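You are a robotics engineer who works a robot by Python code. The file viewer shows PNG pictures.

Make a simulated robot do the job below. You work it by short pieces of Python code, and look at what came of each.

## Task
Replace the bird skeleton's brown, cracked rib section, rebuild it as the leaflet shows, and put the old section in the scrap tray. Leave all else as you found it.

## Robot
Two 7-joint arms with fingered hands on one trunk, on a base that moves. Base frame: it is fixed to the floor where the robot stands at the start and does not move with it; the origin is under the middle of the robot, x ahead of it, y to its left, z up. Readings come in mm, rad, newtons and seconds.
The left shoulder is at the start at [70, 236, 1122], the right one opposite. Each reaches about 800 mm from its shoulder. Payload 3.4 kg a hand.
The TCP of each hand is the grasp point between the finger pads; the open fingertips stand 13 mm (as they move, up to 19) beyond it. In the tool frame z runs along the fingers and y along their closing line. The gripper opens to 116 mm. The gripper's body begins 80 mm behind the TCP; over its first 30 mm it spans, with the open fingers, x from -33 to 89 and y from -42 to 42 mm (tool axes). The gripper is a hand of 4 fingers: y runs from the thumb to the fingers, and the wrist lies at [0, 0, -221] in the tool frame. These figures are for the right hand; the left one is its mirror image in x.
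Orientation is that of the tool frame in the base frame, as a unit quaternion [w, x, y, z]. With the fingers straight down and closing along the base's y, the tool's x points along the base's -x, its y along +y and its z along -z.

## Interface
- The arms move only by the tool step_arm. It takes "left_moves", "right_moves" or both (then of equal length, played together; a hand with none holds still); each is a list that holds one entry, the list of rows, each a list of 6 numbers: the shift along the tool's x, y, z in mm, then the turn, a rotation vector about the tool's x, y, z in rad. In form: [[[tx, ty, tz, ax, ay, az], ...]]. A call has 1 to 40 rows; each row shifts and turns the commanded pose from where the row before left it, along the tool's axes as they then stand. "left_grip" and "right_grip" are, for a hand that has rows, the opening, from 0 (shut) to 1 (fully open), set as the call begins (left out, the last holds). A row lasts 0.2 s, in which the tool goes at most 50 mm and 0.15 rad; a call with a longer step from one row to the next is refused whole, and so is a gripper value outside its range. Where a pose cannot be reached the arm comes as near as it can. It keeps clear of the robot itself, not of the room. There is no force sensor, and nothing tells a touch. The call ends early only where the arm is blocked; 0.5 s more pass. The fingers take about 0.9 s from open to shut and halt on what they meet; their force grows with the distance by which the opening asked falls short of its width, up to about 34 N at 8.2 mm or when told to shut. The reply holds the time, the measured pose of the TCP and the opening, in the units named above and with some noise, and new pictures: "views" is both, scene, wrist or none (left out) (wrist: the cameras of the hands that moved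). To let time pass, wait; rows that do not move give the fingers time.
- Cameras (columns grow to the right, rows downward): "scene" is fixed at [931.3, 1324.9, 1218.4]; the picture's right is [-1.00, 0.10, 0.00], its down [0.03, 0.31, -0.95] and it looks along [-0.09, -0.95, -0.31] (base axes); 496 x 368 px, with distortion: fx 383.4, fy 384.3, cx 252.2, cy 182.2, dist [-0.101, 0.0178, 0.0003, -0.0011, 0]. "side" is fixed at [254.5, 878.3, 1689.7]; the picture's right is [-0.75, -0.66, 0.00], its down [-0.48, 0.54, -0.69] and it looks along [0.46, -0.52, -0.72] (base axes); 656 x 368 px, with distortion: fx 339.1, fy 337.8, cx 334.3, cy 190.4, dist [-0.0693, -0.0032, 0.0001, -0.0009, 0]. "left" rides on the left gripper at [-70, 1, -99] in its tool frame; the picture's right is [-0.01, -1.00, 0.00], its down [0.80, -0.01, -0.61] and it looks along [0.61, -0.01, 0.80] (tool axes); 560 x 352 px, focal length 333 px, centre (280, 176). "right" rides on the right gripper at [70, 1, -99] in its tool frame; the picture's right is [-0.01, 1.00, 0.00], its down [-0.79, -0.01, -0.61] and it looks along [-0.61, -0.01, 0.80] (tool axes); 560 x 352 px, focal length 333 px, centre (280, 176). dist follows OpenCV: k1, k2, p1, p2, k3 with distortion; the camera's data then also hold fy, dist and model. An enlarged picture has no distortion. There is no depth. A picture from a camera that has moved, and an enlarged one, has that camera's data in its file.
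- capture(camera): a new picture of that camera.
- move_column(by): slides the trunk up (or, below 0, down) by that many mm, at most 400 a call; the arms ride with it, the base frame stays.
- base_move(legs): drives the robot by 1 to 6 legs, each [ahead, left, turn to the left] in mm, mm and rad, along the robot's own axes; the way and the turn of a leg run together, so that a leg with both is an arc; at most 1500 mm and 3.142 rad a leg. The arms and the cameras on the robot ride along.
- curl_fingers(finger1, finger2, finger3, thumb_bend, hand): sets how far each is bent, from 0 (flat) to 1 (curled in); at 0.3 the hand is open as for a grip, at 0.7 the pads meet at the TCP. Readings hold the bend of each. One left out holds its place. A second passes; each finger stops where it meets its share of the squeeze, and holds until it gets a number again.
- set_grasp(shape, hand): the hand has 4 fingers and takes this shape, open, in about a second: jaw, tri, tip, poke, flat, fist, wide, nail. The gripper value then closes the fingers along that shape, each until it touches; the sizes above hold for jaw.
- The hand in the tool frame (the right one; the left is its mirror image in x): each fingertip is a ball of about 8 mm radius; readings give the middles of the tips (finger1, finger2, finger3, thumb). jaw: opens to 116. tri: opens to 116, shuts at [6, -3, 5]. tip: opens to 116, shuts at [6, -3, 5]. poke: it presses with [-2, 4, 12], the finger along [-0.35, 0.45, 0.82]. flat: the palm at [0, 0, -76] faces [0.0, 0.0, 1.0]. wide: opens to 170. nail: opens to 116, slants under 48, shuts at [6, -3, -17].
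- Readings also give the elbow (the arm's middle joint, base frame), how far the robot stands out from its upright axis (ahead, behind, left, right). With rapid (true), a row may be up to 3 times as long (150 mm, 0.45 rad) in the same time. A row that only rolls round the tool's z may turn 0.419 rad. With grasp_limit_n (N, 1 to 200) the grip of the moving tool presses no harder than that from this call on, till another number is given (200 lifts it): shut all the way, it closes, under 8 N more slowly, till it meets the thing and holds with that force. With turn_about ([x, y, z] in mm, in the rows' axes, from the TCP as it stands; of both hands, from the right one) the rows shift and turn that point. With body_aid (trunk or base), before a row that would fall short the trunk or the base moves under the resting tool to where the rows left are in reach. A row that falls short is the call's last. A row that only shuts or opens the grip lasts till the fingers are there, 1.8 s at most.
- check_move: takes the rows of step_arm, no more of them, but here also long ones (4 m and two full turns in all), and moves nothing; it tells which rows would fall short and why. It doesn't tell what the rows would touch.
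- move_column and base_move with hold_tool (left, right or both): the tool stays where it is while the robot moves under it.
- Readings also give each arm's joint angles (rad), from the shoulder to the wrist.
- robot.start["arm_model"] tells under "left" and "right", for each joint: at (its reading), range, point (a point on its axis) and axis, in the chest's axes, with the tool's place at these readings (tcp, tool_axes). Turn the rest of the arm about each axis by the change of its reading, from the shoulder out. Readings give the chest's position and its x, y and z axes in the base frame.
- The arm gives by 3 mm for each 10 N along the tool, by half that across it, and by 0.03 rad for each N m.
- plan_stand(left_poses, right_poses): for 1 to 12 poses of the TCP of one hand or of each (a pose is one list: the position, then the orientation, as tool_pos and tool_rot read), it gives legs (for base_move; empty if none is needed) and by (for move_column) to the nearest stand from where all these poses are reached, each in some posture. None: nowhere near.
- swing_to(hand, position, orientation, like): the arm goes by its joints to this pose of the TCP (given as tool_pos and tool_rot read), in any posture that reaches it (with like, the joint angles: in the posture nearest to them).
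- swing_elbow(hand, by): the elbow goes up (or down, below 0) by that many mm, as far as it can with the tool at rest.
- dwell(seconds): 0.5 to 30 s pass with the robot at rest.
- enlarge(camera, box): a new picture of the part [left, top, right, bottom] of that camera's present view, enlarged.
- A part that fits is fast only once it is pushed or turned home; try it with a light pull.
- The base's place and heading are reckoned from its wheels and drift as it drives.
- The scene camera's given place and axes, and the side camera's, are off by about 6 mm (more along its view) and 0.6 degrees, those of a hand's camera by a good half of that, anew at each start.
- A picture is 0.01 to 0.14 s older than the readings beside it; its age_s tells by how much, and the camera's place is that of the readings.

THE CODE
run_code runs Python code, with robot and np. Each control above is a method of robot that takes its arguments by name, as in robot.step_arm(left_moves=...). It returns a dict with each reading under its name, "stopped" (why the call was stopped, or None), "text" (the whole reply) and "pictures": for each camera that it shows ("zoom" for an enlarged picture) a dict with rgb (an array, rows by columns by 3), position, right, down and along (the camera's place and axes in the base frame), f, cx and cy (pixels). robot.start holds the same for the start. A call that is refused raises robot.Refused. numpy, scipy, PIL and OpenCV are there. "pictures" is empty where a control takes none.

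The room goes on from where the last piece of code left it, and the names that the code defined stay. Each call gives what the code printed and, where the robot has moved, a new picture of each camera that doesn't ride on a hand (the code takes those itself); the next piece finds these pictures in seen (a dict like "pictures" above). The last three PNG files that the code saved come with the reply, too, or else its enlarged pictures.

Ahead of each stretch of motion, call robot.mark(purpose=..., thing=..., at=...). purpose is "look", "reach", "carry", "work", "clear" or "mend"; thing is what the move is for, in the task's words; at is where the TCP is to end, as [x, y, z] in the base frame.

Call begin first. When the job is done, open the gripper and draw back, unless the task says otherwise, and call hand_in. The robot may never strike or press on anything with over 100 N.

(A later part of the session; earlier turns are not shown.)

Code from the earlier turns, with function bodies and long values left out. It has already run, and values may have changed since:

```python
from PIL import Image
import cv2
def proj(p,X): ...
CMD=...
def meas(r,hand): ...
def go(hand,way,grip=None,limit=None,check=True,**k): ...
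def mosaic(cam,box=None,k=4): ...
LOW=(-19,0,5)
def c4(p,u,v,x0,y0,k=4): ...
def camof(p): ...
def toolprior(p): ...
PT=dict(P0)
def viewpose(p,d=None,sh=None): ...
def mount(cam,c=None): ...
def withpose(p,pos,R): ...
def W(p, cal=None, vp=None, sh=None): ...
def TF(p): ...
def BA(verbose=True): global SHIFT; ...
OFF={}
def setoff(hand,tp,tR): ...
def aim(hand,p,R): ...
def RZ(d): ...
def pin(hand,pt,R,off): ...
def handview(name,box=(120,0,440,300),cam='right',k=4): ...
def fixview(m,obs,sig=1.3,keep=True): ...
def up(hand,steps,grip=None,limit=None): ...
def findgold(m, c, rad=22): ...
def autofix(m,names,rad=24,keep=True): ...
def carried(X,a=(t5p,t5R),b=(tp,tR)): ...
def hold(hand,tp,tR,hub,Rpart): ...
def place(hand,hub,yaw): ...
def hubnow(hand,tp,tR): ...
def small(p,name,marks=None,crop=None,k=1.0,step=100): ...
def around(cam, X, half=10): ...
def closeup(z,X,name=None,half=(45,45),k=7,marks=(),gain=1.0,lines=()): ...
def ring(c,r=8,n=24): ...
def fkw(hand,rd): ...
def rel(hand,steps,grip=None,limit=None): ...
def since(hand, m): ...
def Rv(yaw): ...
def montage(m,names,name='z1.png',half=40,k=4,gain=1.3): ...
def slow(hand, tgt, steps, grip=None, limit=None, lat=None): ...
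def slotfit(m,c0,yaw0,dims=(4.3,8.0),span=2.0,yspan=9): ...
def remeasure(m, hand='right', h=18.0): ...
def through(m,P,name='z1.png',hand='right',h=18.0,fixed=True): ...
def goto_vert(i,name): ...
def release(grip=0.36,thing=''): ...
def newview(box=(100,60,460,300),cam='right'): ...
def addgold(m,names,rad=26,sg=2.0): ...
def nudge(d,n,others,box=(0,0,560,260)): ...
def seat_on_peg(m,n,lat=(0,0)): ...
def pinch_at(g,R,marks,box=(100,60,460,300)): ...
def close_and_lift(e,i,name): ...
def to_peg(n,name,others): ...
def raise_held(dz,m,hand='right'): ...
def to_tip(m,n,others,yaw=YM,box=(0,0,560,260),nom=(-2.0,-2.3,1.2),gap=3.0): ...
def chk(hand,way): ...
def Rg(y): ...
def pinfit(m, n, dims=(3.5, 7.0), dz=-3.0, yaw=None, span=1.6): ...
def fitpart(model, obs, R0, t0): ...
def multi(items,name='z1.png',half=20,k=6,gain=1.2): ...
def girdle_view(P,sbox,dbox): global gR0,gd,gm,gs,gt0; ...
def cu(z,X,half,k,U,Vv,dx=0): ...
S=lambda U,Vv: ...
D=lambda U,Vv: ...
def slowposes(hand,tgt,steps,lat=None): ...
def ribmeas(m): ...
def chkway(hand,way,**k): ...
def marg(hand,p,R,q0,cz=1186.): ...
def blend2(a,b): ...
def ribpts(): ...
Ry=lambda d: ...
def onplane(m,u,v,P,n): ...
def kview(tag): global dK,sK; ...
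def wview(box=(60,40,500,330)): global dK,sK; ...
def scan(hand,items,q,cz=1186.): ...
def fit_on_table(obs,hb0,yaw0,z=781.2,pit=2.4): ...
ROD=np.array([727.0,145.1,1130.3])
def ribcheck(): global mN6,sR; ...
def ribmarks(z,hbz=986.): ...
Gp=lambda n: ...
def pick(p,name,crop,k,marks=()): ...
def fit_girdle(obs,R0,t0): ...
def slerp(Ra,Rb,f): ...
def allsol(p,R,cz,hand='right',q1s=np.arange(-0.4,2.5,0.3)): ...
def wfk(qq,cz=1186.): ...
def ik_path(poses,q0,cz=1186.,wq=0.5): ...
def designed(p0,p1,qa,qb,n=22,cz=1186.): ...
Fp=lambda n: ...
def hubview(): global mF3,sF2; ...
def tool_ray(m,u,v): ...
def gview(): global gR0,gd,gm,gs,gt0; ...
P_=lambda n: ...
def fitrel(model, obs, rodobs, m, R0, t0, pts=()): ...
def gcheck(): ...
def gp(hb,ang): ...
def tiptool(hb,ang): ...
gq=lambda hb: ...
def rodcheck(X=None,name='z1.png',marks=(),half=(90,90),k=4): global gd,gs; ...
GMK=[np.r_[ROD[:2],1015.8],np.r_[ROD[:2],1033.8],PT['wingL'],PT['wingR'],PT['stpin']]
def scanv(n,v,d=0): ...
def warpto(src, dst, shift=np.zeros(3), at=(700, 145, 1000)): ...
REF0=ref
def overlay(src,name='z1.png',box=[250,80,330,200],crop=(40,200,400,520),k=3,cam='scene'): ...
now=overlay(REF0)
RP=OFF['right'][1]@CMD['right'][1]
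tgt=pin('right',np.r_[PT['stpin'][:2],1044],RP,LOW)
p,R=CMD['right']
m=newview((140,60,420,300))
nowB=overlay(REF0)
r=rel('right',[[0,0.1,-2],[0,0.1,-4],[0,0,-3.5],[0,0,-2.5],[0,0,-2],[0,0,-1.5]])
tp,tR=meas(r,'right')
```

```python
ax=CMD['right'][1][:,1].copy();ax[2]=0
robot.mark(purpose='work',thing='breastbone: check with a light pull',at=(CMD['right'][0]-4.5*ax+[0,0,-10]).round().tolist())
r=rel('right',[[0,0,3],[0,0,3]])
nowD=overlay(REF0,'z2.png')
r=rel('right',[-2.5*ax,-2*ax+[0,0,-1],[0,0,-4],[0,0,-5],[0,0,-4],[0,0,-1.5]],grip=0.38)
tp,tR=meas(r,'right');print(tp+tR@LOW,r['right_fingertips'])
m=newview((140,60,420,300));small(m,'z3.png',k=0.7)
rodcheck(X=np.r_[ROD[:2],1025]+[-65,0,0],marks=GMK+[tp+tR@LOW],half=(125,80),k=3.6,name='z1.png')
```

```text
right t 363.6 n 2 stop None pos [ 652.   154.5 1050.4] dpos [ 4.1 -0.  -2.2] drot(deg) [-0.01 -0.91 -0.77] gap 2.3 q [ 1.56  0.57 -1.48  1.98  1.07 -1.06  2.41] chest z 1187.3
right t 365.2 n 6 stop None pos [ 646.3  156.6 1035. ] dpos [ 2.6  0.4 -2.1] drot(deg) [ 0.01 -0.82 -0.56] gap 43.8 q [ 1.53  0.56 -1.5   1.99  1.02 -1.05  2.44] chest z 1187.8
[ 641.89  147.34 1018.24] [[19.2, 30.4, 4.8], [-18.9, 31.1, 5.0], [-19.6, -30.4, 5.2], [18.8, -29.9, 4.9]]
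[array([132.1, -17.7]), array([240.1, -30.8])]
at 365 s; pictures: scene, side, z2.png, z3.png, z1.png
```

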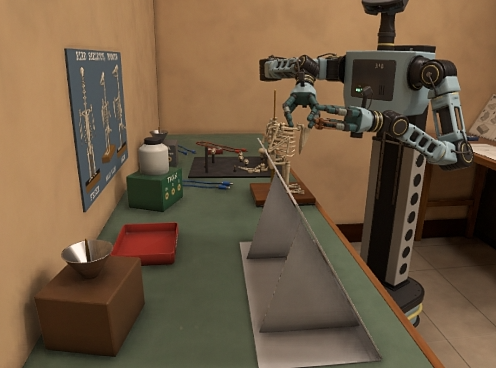

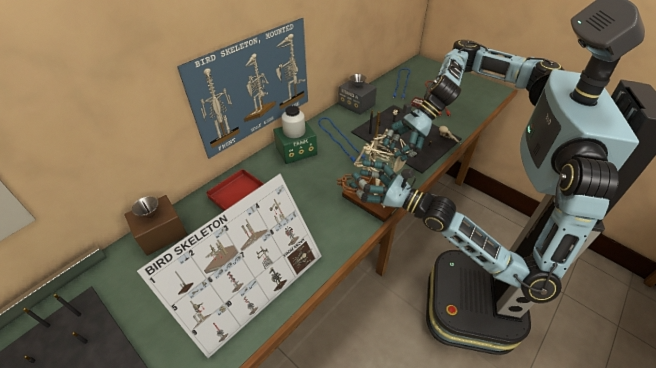

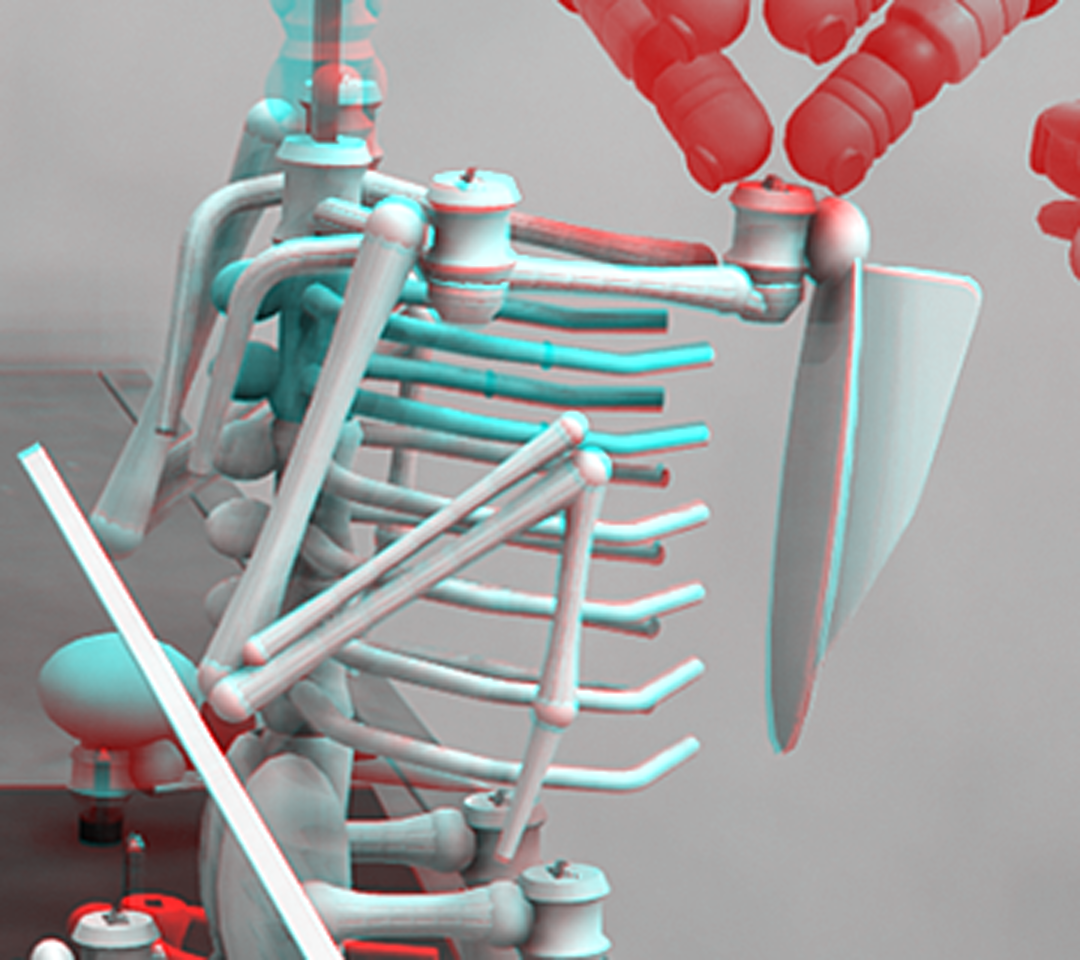

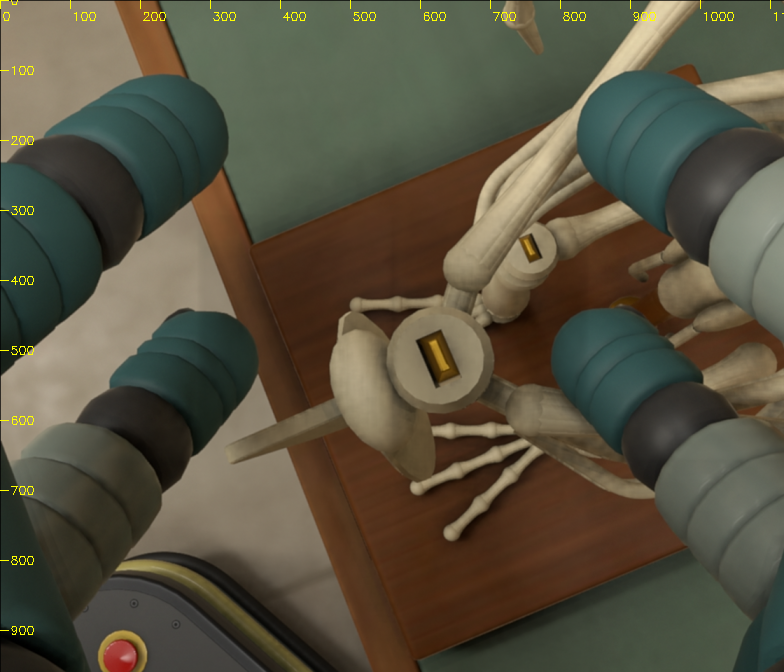

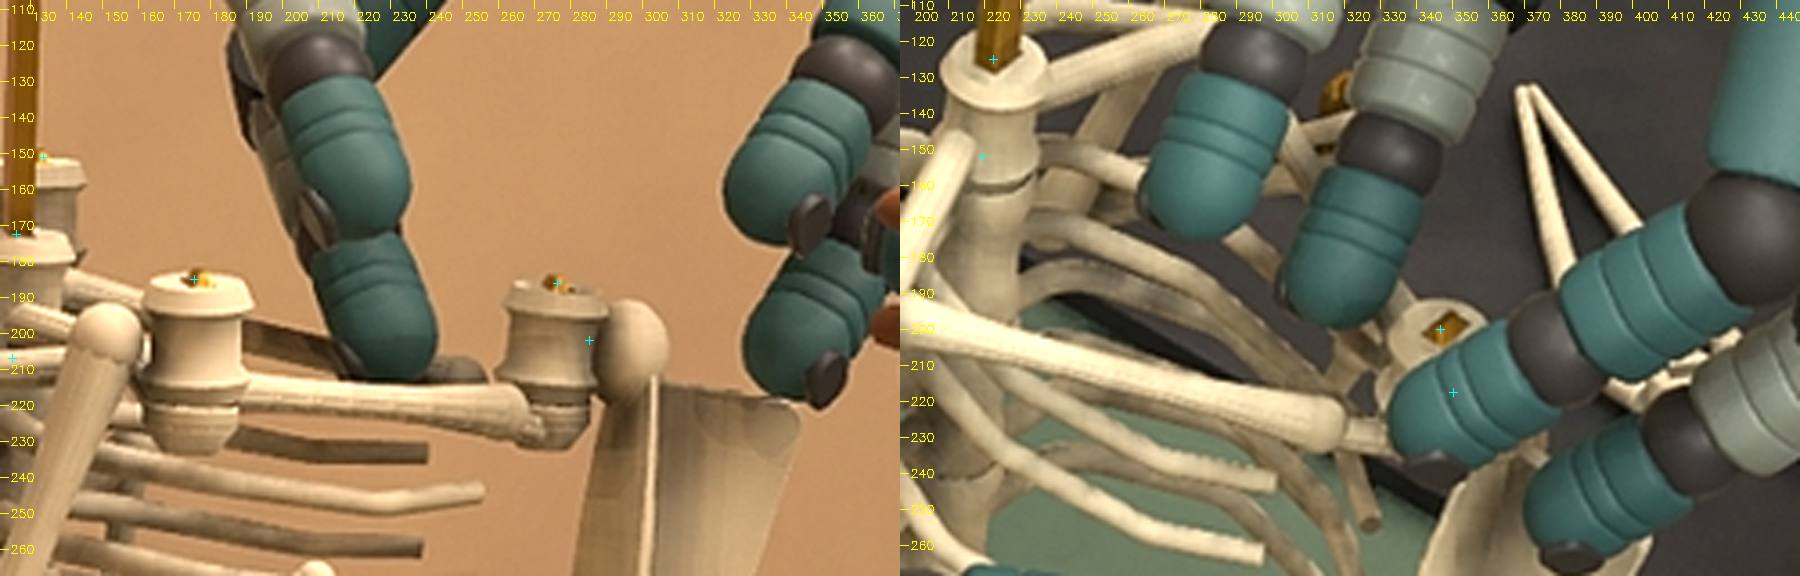

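```python
r=rel('right',[[0,0,0]],grip=0.0,limit=2)
print(r['right_fingertips'])
XB=np.r_[ROD[:2],1020]+[-45,0,0]
sA=around('scene',XB)
r=rel('right',[[0,0,1.5],[0,0,1.5],[0,0,1.5]]);print(r['right_fingertips'])
sB_=around('scene',XB)
Image.fromarray(np.vstack([closeup(z,XB,None,half=(135,50),k=5,gain=1.3,marks=GMK) for z in(sA,sB_)])).save('z1.png')
```

```text
right t 367.7 n 1 stop None pos [ 645.8  156.6 1034.3] dpos [ 2.1  0.4 -2.8] drot(deg) [ 0.11 -0.88 -0.68] gap 6.5 q [ 1.52  0.56 -1.5   1.99  1.02 -1.05  2.44] chest z 1187.8
[[19.1, 7.2, 4.1], [-19.7, 19.0, 5.1], [-18.7, -18.1, 4.5], [18.9, -6.8, 3.9]]
right t 369.0 n 3 stop None pos [ 647.2  157.7 1038.9] dpos [ 3.5  1.5 -2.7] drot(deg) [ 0.07 -0.91 -0.59] gap 5.2 q [ 1.53  0.56 -1.5   1.98  1.03 -1.06  2.43] chest z 1187.8
[[19.1, 7.2, 4.1], [-18.8, 17.9, 4.4], [-18.7, -18.1, 4.5], [19.3, -6.9, 3.8]]
at 369 s; pictures: scene, side, z1.png
```

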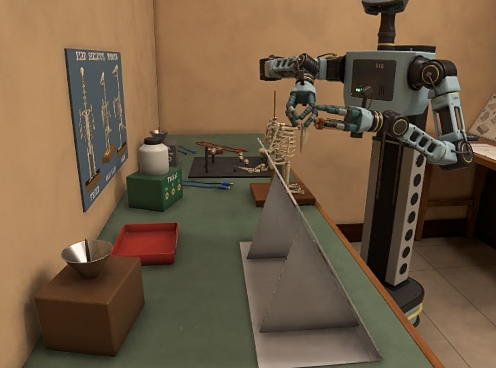

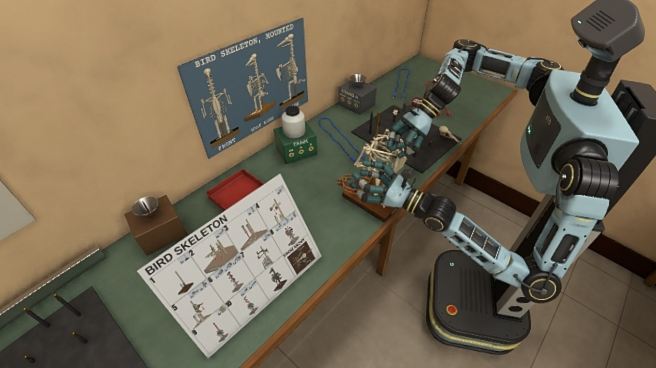

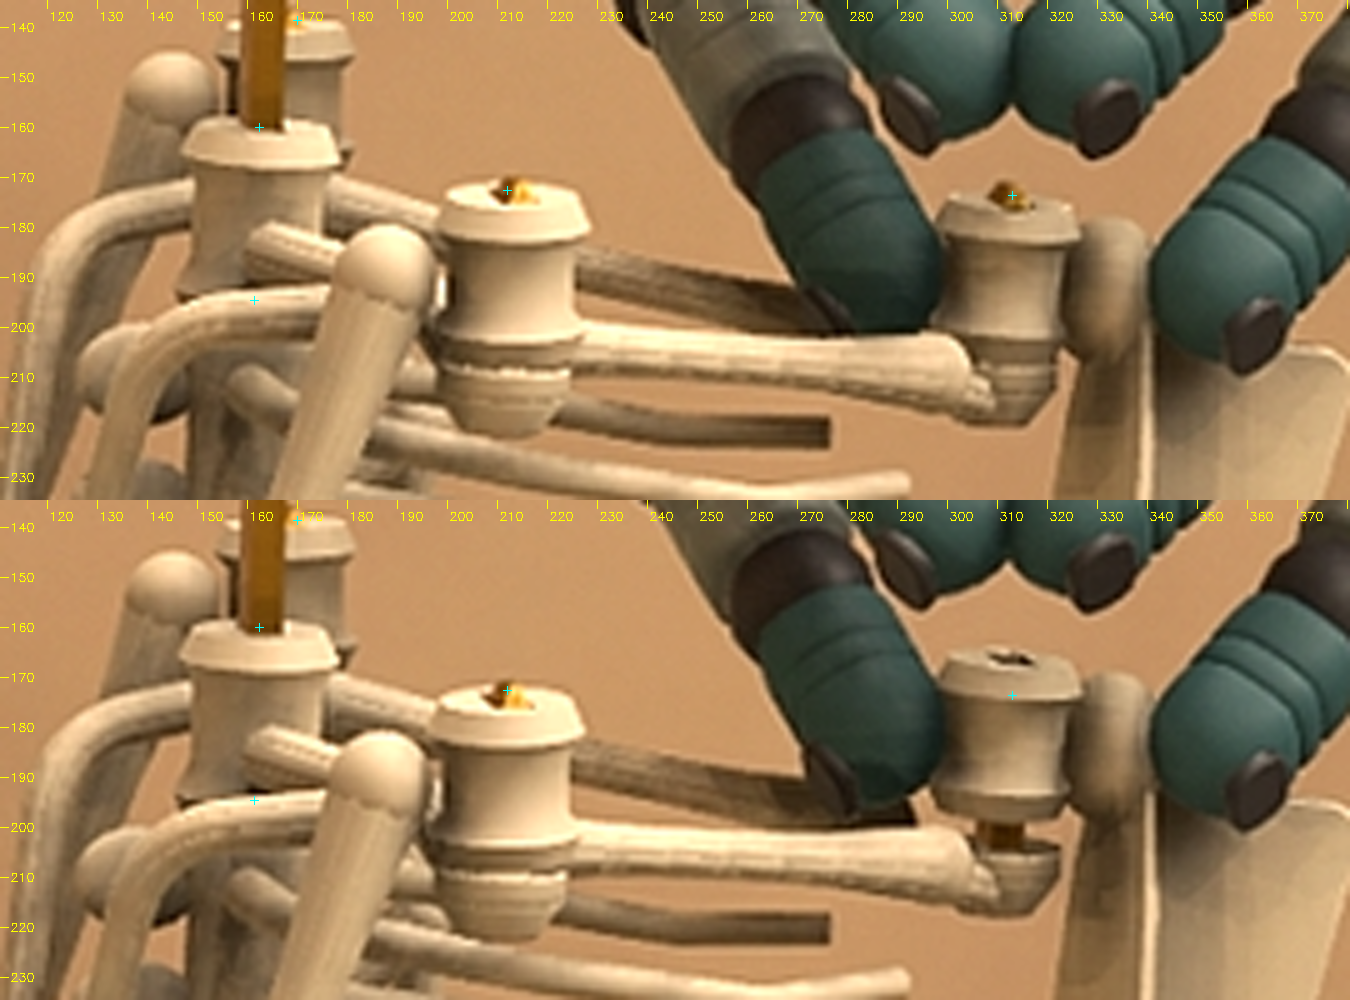

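```python
Image.fromarray(cv2.resize(blend2(sA,sB_)[100:369,100:420],None,fx=4.5,fy=4.5,interpolation=cv2.INTER_CUBIC)).save('z1.png')
nowE=overlay(REF0,'z2.png')
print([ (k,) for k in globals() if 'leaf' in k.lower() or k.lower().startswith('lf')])
import os;print(sorted(os.listdir('.')))
```

```text
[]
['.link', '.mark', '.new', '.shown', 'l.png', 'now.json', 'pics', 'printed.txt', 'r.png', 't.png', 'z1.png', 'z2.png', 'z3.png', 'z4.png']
at 369 s; pictures: z1.png, z2.png
```

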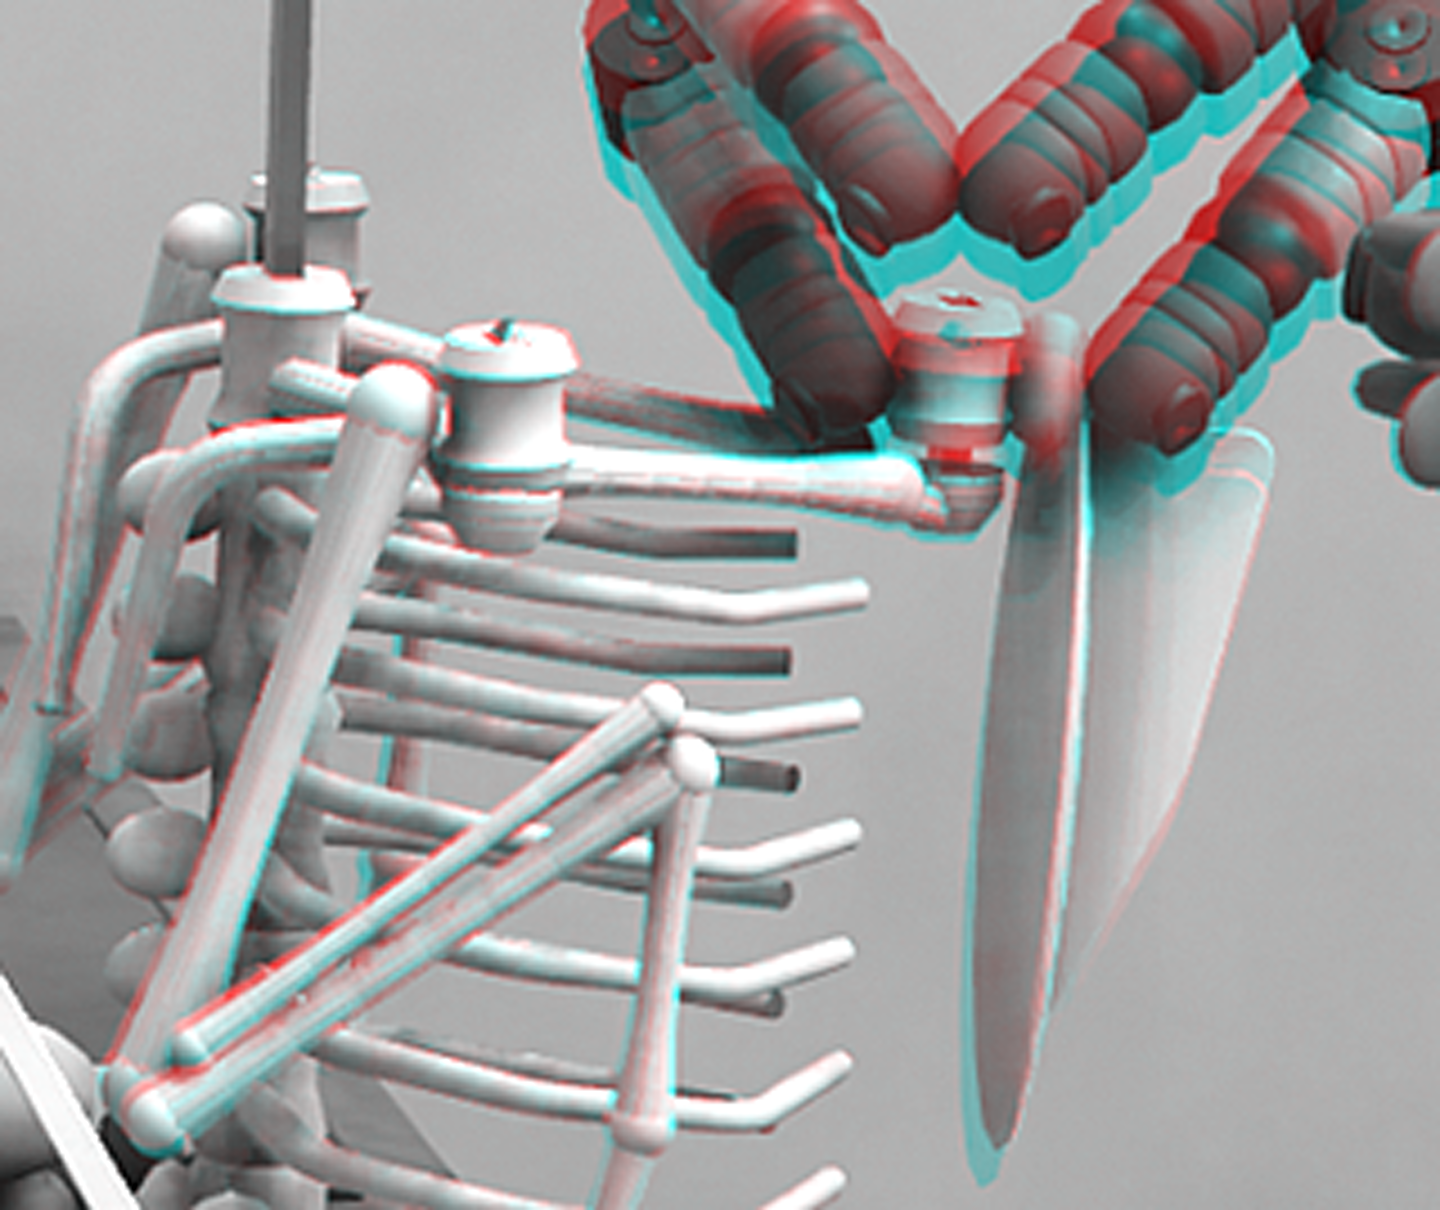

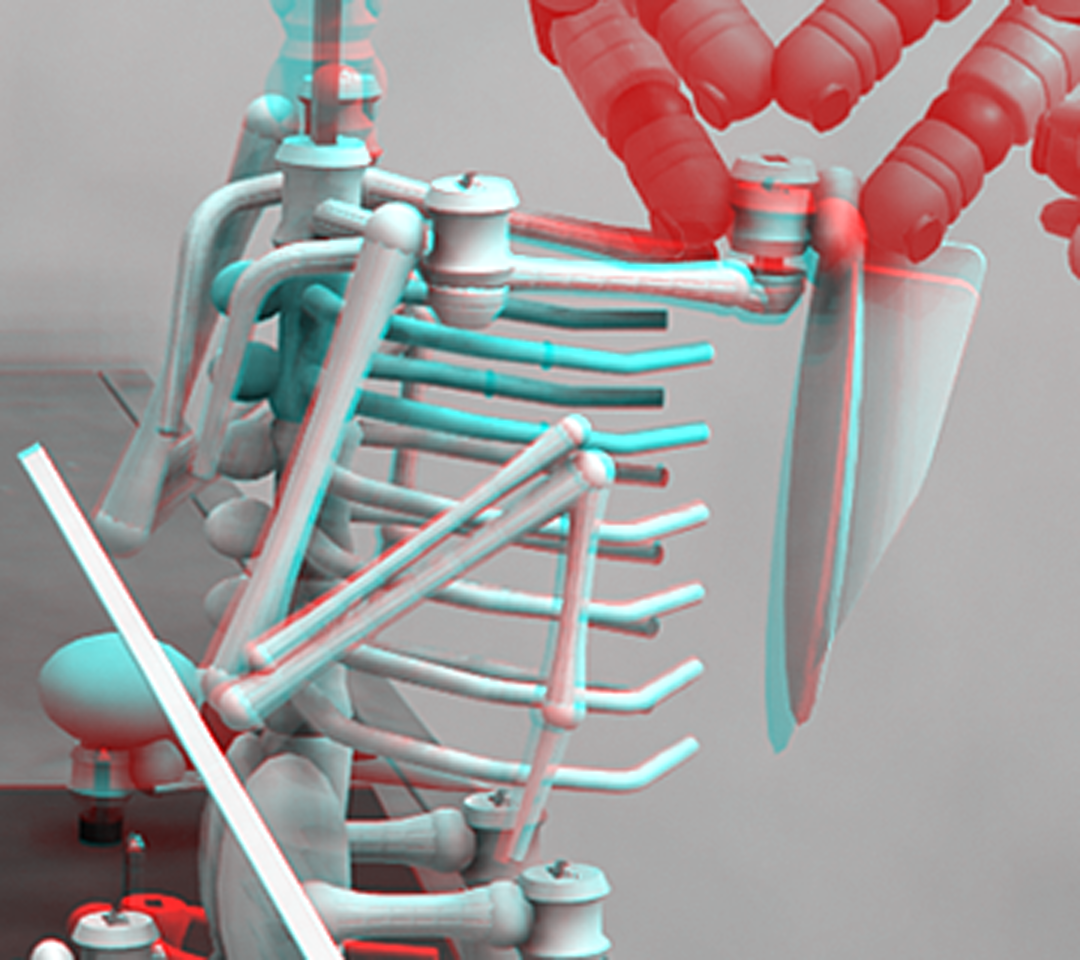

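```python
robot.mark(purpose='work',thing='breastbone: press it home again',at=(CMD['right'][0]+[0,0,-10]).round().tolist())
r=rel('right',[[0,0,2.5],[0,0,3]],grip=0.0,limit=14);print(r['right_fingertips'])
sA=around('scene',XB)
r=rel('right',[[0,0,-3],[0,0,-4],[0,0,-3],[0,0,-2],[0,0,-2],[0,0,-1.5]]);print(r['right_fingertips'])
sB_=around('scene',XB)
Image.fromarray(np.vstack([closeup(z,XB,None,half=(135,50),k=5,gain=1.3,marks=GMK) for z in(sA,sB_)])).save('z1.png')
lf=mosaic('side',[130,170,330,360],k=6);Image.fromarray(lf['rgb']).save('z2.png')
```

```text
right t 370.0 n 2 stop None pos [ 648.4  157.1 1045.1] dpos [ 4.7  0.9 -2. ] drot(deg) [ 0.05 -0.8  -0.65] gap 6.0 q [ 1.54  0.56 -1.48  1.98  1.05 -1.07  2.43] chest z 1187.8
[[19.1, 5.9, 4.1], [-19.7, 17.2, 3.2], [-18.6, -16.0, 5.5], [18.7, -4.2, 2.5]]
right t 371.6 n 6 stop None pos [ 646.8  156.4 1033. ] dpos [3.1 0.2 1.4] drot(deg) [ 0.22 -1.12 -0.58] gap 6.3 q [ 1.52  0.56 -1.5   1.98  1.01 -1.05  2.44] chest z 1187.9
[[19.1, 5.9, 4.1], [-19.7, 17.2, 3.2], [-19.3, -17.0, 4.4], [18.7, -4.2, 2.5]]
at 374 s; pictures: scene, side, z1.png, z2.png
```

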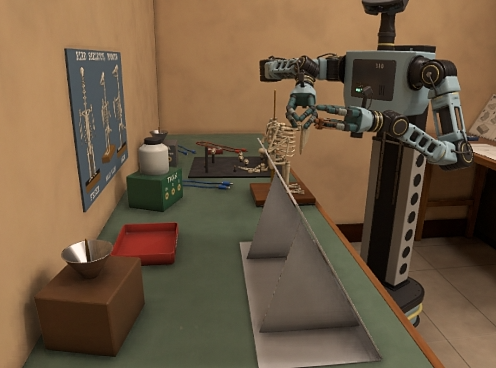

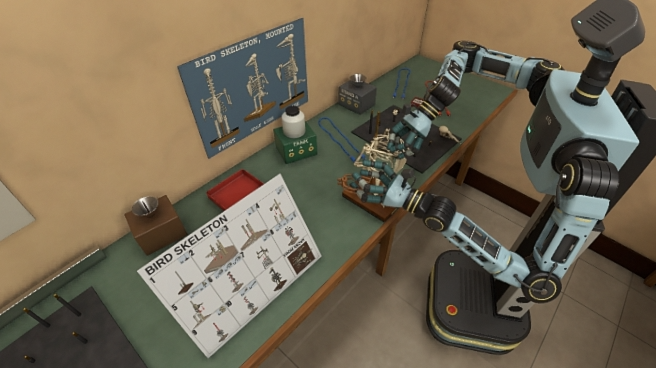

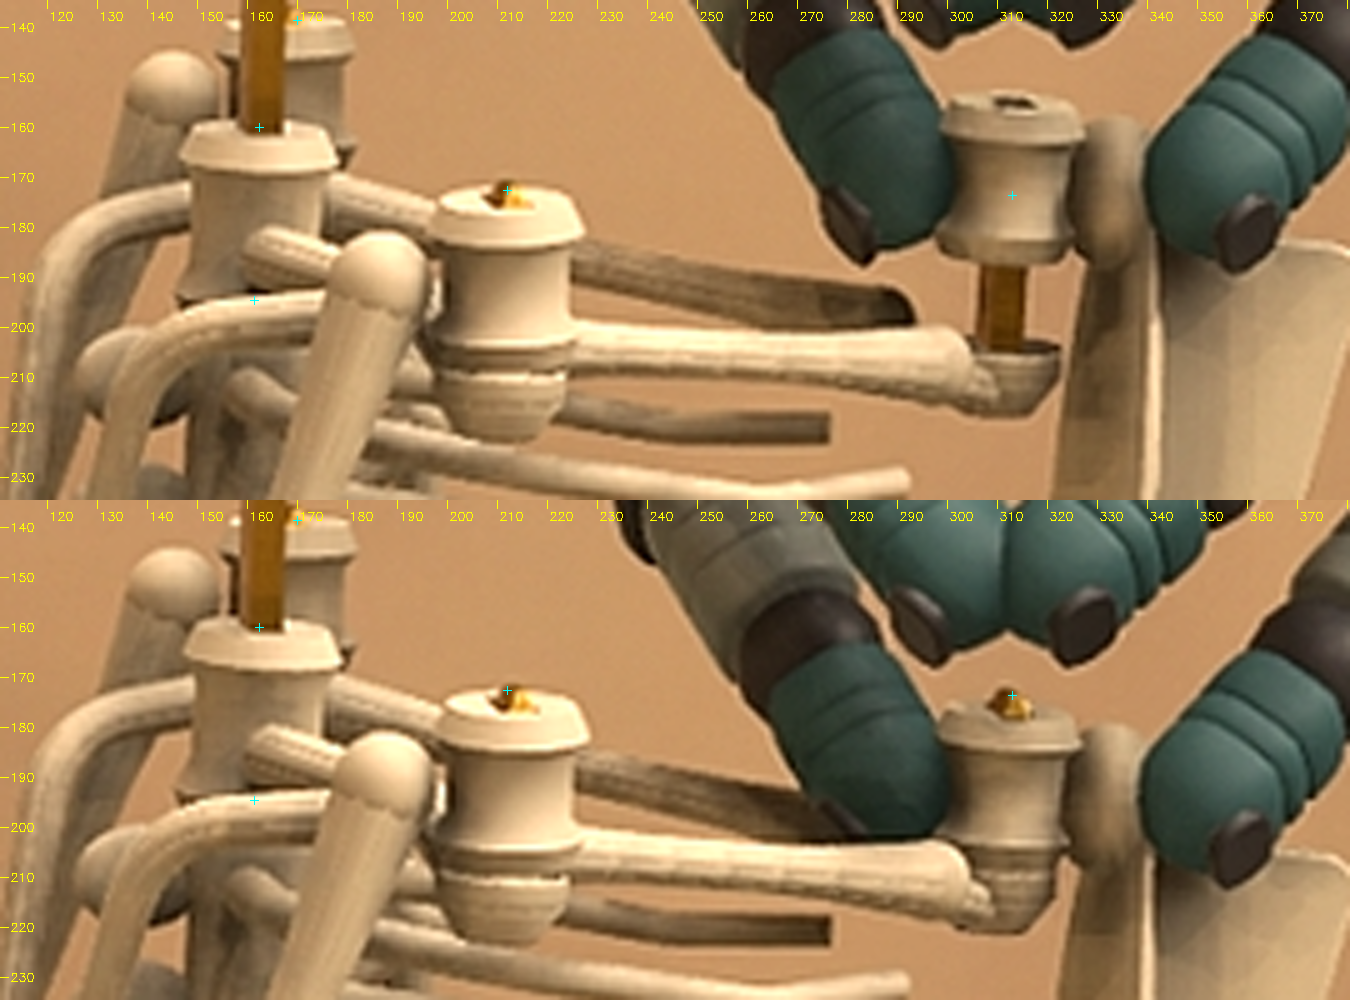

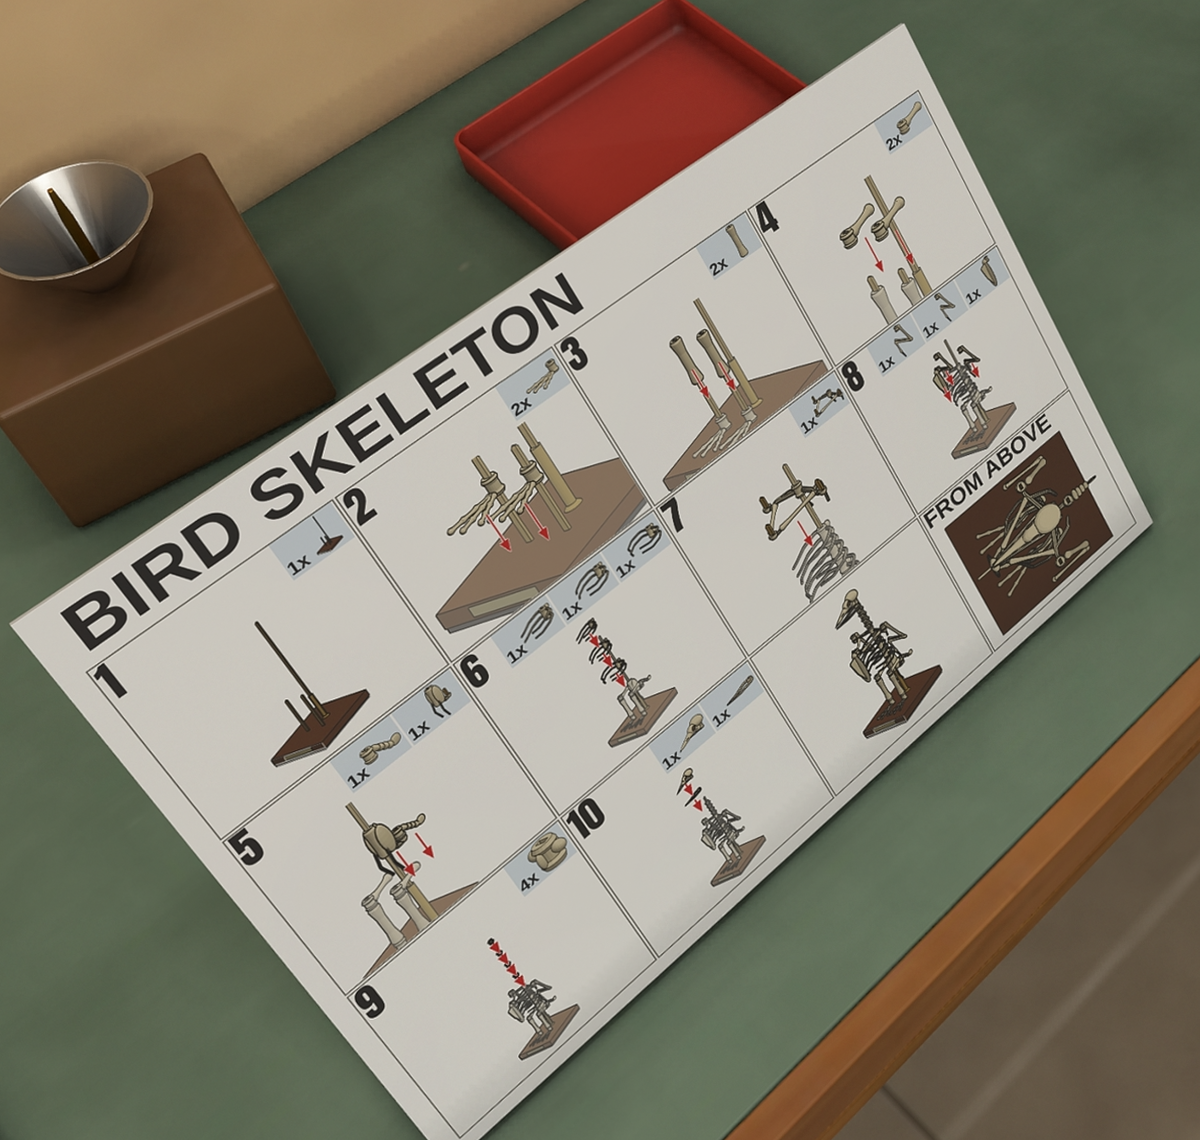

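```python
robot.mark(purpose='work',thing='breastbone: check with a light pull',at=(CMD['right'][0]+[0,0,8]).round().tolist())
r=rel('right',[[0,0,1.5],[0,0,1.5],[0,0,0]],grip=0.0,limit=1);print(r['right_fingertips'])
sA=around('scene',XB)
r=rel('right',[[0,0,1.5],[0,0,1.5],[0,0,1.5]]);print(r['right_fingertips'])
sB_=around('scene',XB)
Image.fromarray(np.vstack([closeup(z,XB,None,half=(135,50),k=5,gain=1.3,marks=GMK) for z in(sA,sB_)])).save('z1.png')
```

```text
right t 375.4 n 3 stop None pos [ 647.4  156.9 1033.8] dpos [ 3.7  0.7 -0.8] drot(deg) [ 0.02 -0.94 -0.71] gap 5.5 q [ 1.52  0.56 -1.5   1.98  1.01 -1.05  2.44] chest z 1187.8
[[19.2, 8.1, 4.1], [-18.8, 17.9, 4.6], [-19.3, -17.3, 5.1], [19.0, -5.6, 4.0]]
right t 376.5 n 3 stop None pos [ 648.2  156.3 1037.4] dpos [ 4.5  0.1 -1.7] drot(deg) [ 0.11 -0.88 -0.68] gap 6.9 q [ 1.56  0.56 -1.51  1.98  1.05 -1.05  2.44] chest z 1182.8
[[19.2, 8.1, 4.1], [-19.2, 19.1, 4.7], [-18.7, -19.0, 5.3], [18.4, -6.7, 3.8]]
at 377 s; pictures: scene, side, z1.png
```

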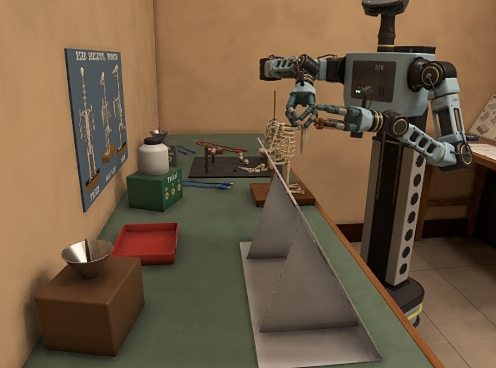

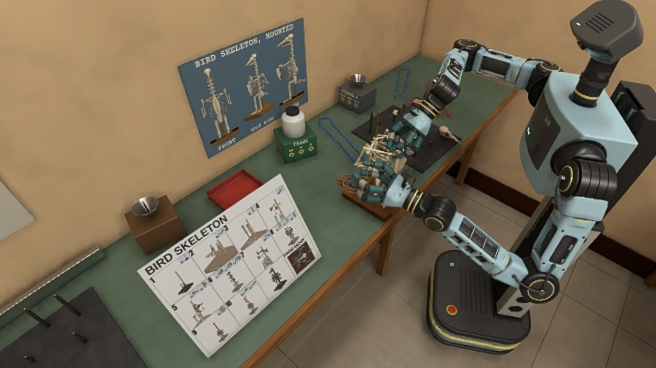

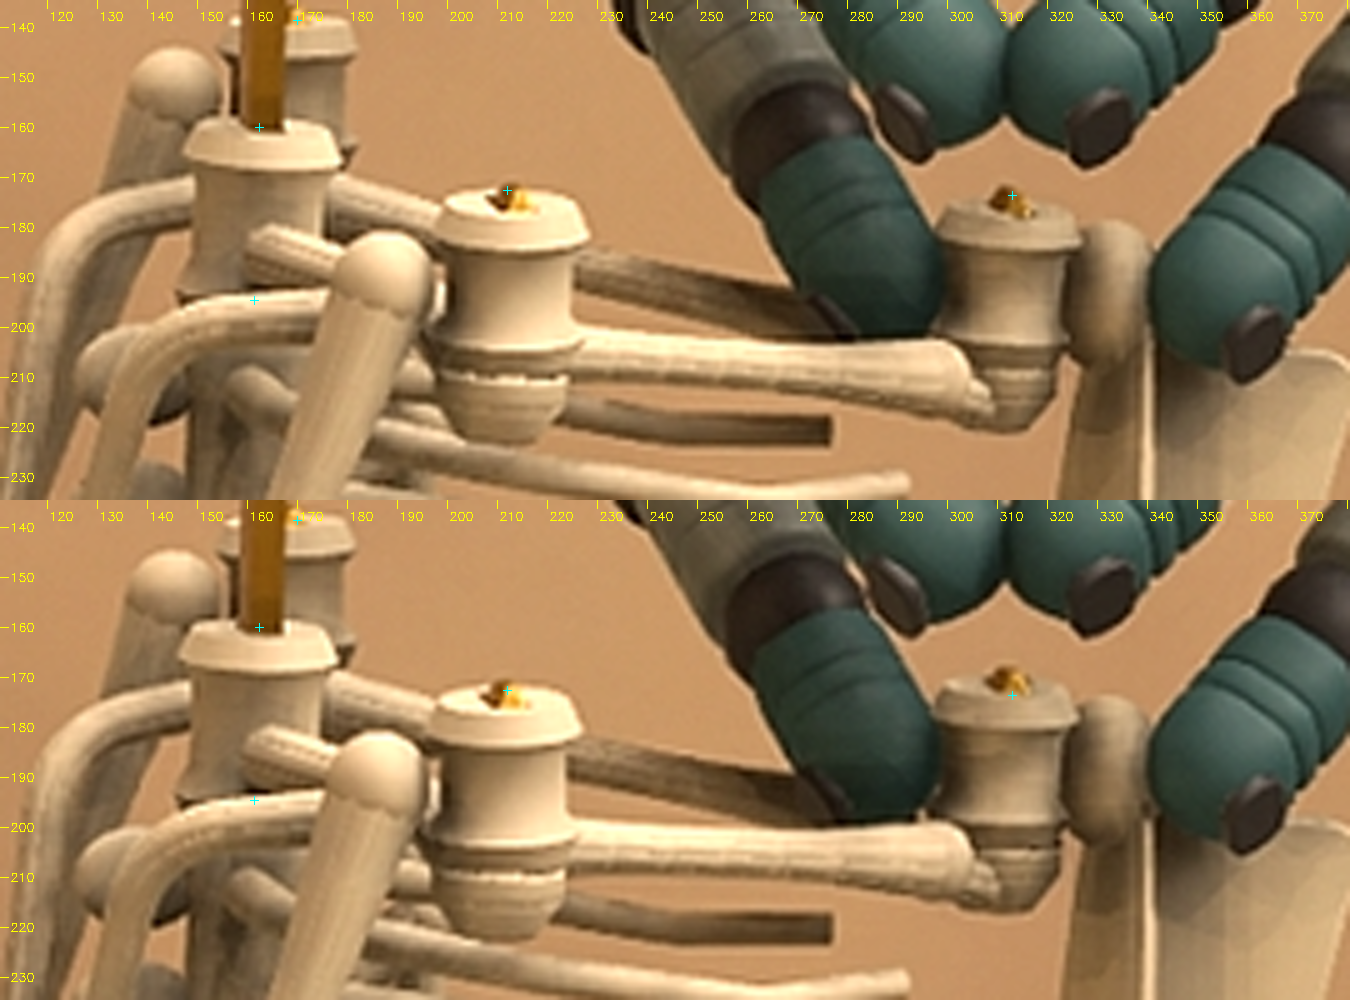

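```python
sA=sB_
r=rel('right',[[0,0,1.5],[0,0,1.5]]);print(r['right_fingertips'])
sB_=around('scene',XB)
Image.fromarray(np.vstack([closeup(z,XB,None,half=(135,50),k=5,gain=1.3,marks=GMK) for z in(sA,sB_)])).save('z1.png')
```

```text
right t 379.5 n 2 stop None pos [ 647.5  156.8 1039.1] dpos [ 3.8  0.6 -3. ] drot(deg) [ 0.11 -0.88 -0.68] gap 6.8 q [ 1.56  0.56 -1.51  1.98  1.05 -1.05  2.44] chest z 1182.8
[[19.2, 8.1, 4.1], [-19.2, 19.1, 4.7], [-19.0, -18.2, 5.8], [18.4, -6.7, 3.8]]
at 380 s; pictures: scene, side, z1.png
```

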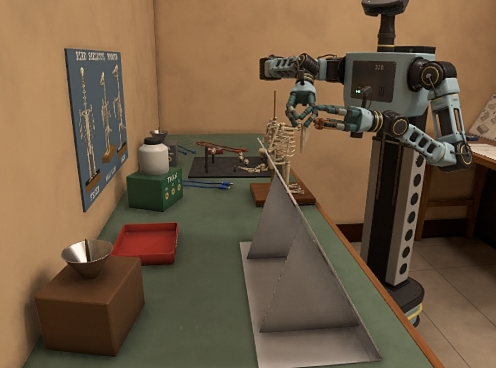

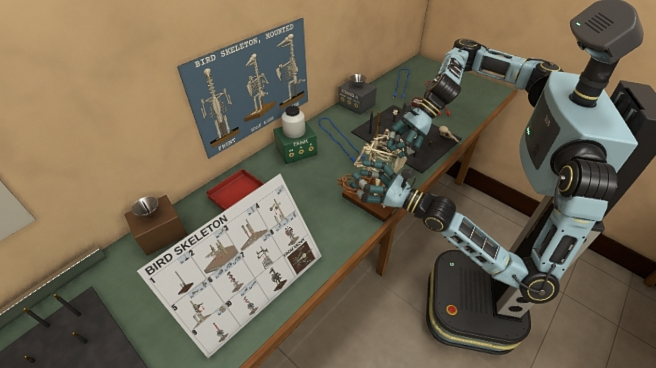

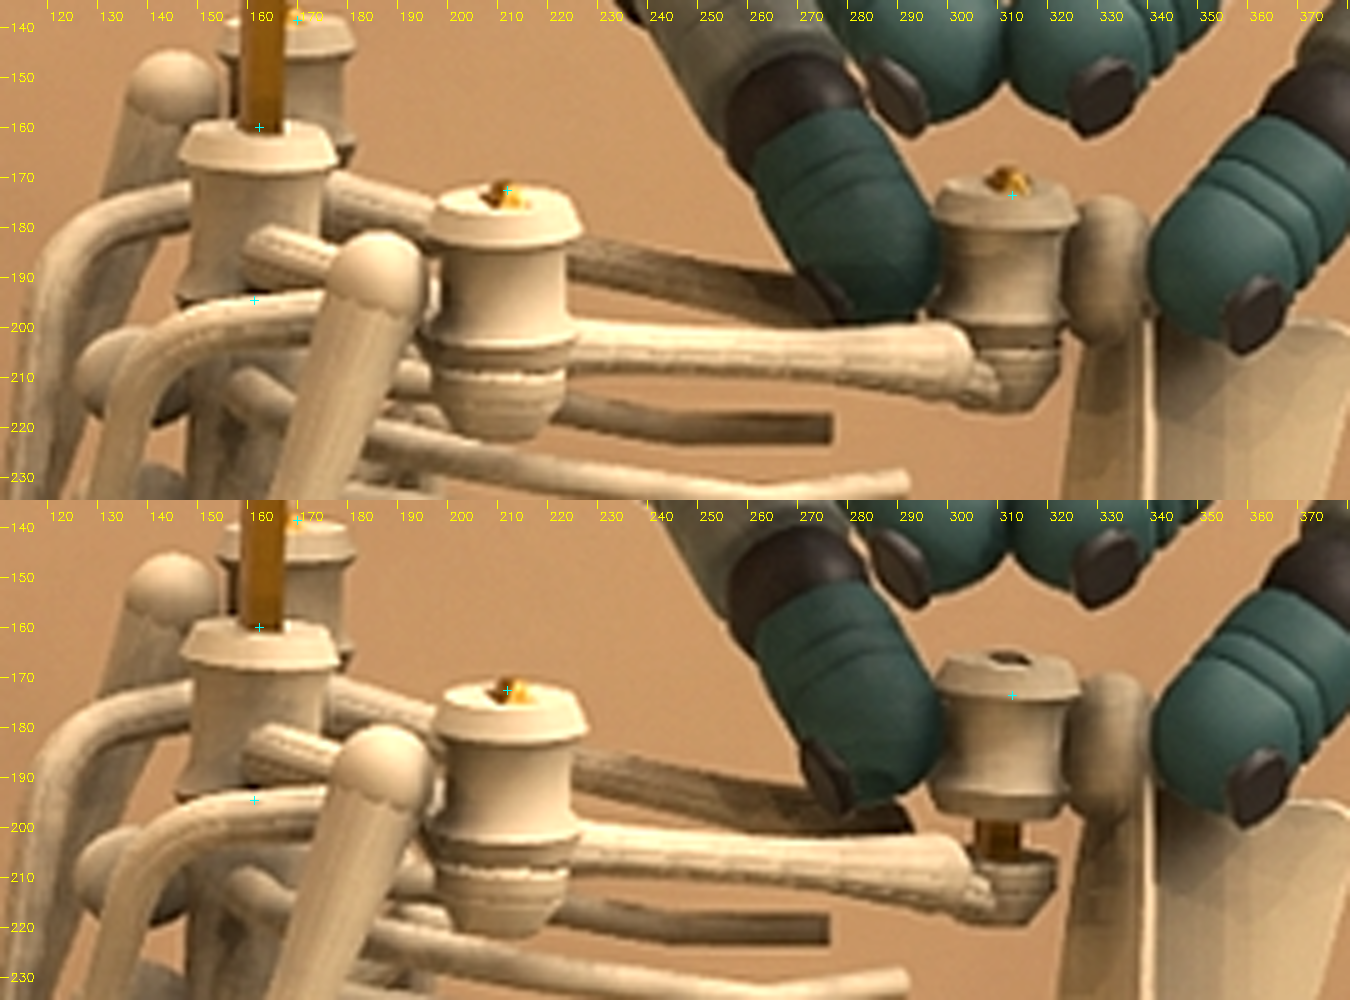

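```python
nowF=overlay(REF0,'z2.png')
robot.mark(purpose='work',thing='breastbone: press it home again',at=(CMD['right'][0]+[0,0,-10]).round().tolist())
r=rel('right',[[0,0,2.5],[0,0,3]],grip=0.0,limit=14);print(r['right_fingertips'])
r=rel('right',[[0,0,-3],[0,0,-4],[0,0,-3],[0,0,-2.5],[0,0,-2],[0,0,-1.5]]);print(r['right_fingertips'])
sA=around('scene',XB)
robot.mark(purpose='clear',thing='breastbone',at=(CMD['right'][0]+[0,0,25]).round().tolist())
r=rel('right',[[0,0,0]],grip=0.36)
r=rel('right',[[0,0,4],[0,0,10],[0,0,10],[0,0,4]])
sB_=around('scene',XB)
Image.fromarray(np.vstack([closeup(z,XB,None,half=(135,50),k=5,gain=1.3,marks=GMK) for z in(sA,sB_)])).save('z1.png')
nowG=overlay(REF0,'z3.png')
```

```text
right t 382.9 n 2 stop None pos [ 645.6  156.3 1044.9] dpos [ 1.9  0.1 -2.7] drot(deg) [ 0.02 -0.94 -0.71] gap 6.6 q [ 1.57  0.56 -1.5   1.98  1.07 -1.06  2.44] chest z 1182.8
[[18.7, 5.3, 2.7], [-19.3, 16.6, 4.4], [-18.9, -16.8, 3.7], [19.2, -5.3, 2.9]]
right t 384.5 n 6 stop None pos [ 647.3  156.4 1033.2] dpos [3.6 0.2 1.6] drot(deg) [ 0.25 -0.97 -0.52] gap 6.6 q [ 1.54  0.56 -1.51  1.98  1.03 -1.04  2.44] chest z 1183.0
[[18.7, 5.3, 2.7], [-19.3, 16.6, 4.4], [-18.9, -16.8, 3.7], [19.2, -5.3, 2.9]]
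right t 386.1 n 1 stop None pos [ 647.8  156.7 1030. ] dpos [ 4.1  0.5 -1.6] drot(deg) [ 0.11 -0.88 -0.68] gap 42.8 q [ 1.54  0.56 -1.51  1.98  1.03 -1.04  2.44] chest z 1182.8
right t 387.5 n 4 stop None pos [ 647.9  158.2 1058.8] dpos [ 4.2  2.  -0.8] drot(deg) [ 0.2  -0.95 -0.79] gap 41.0 q [ 1.57  0.55 -1.48  1.97  1.08 -1.08  2.42] chest z 1189.1
at 388 s; pictures: scene, side, z2.png, z1.png, z3.png
```

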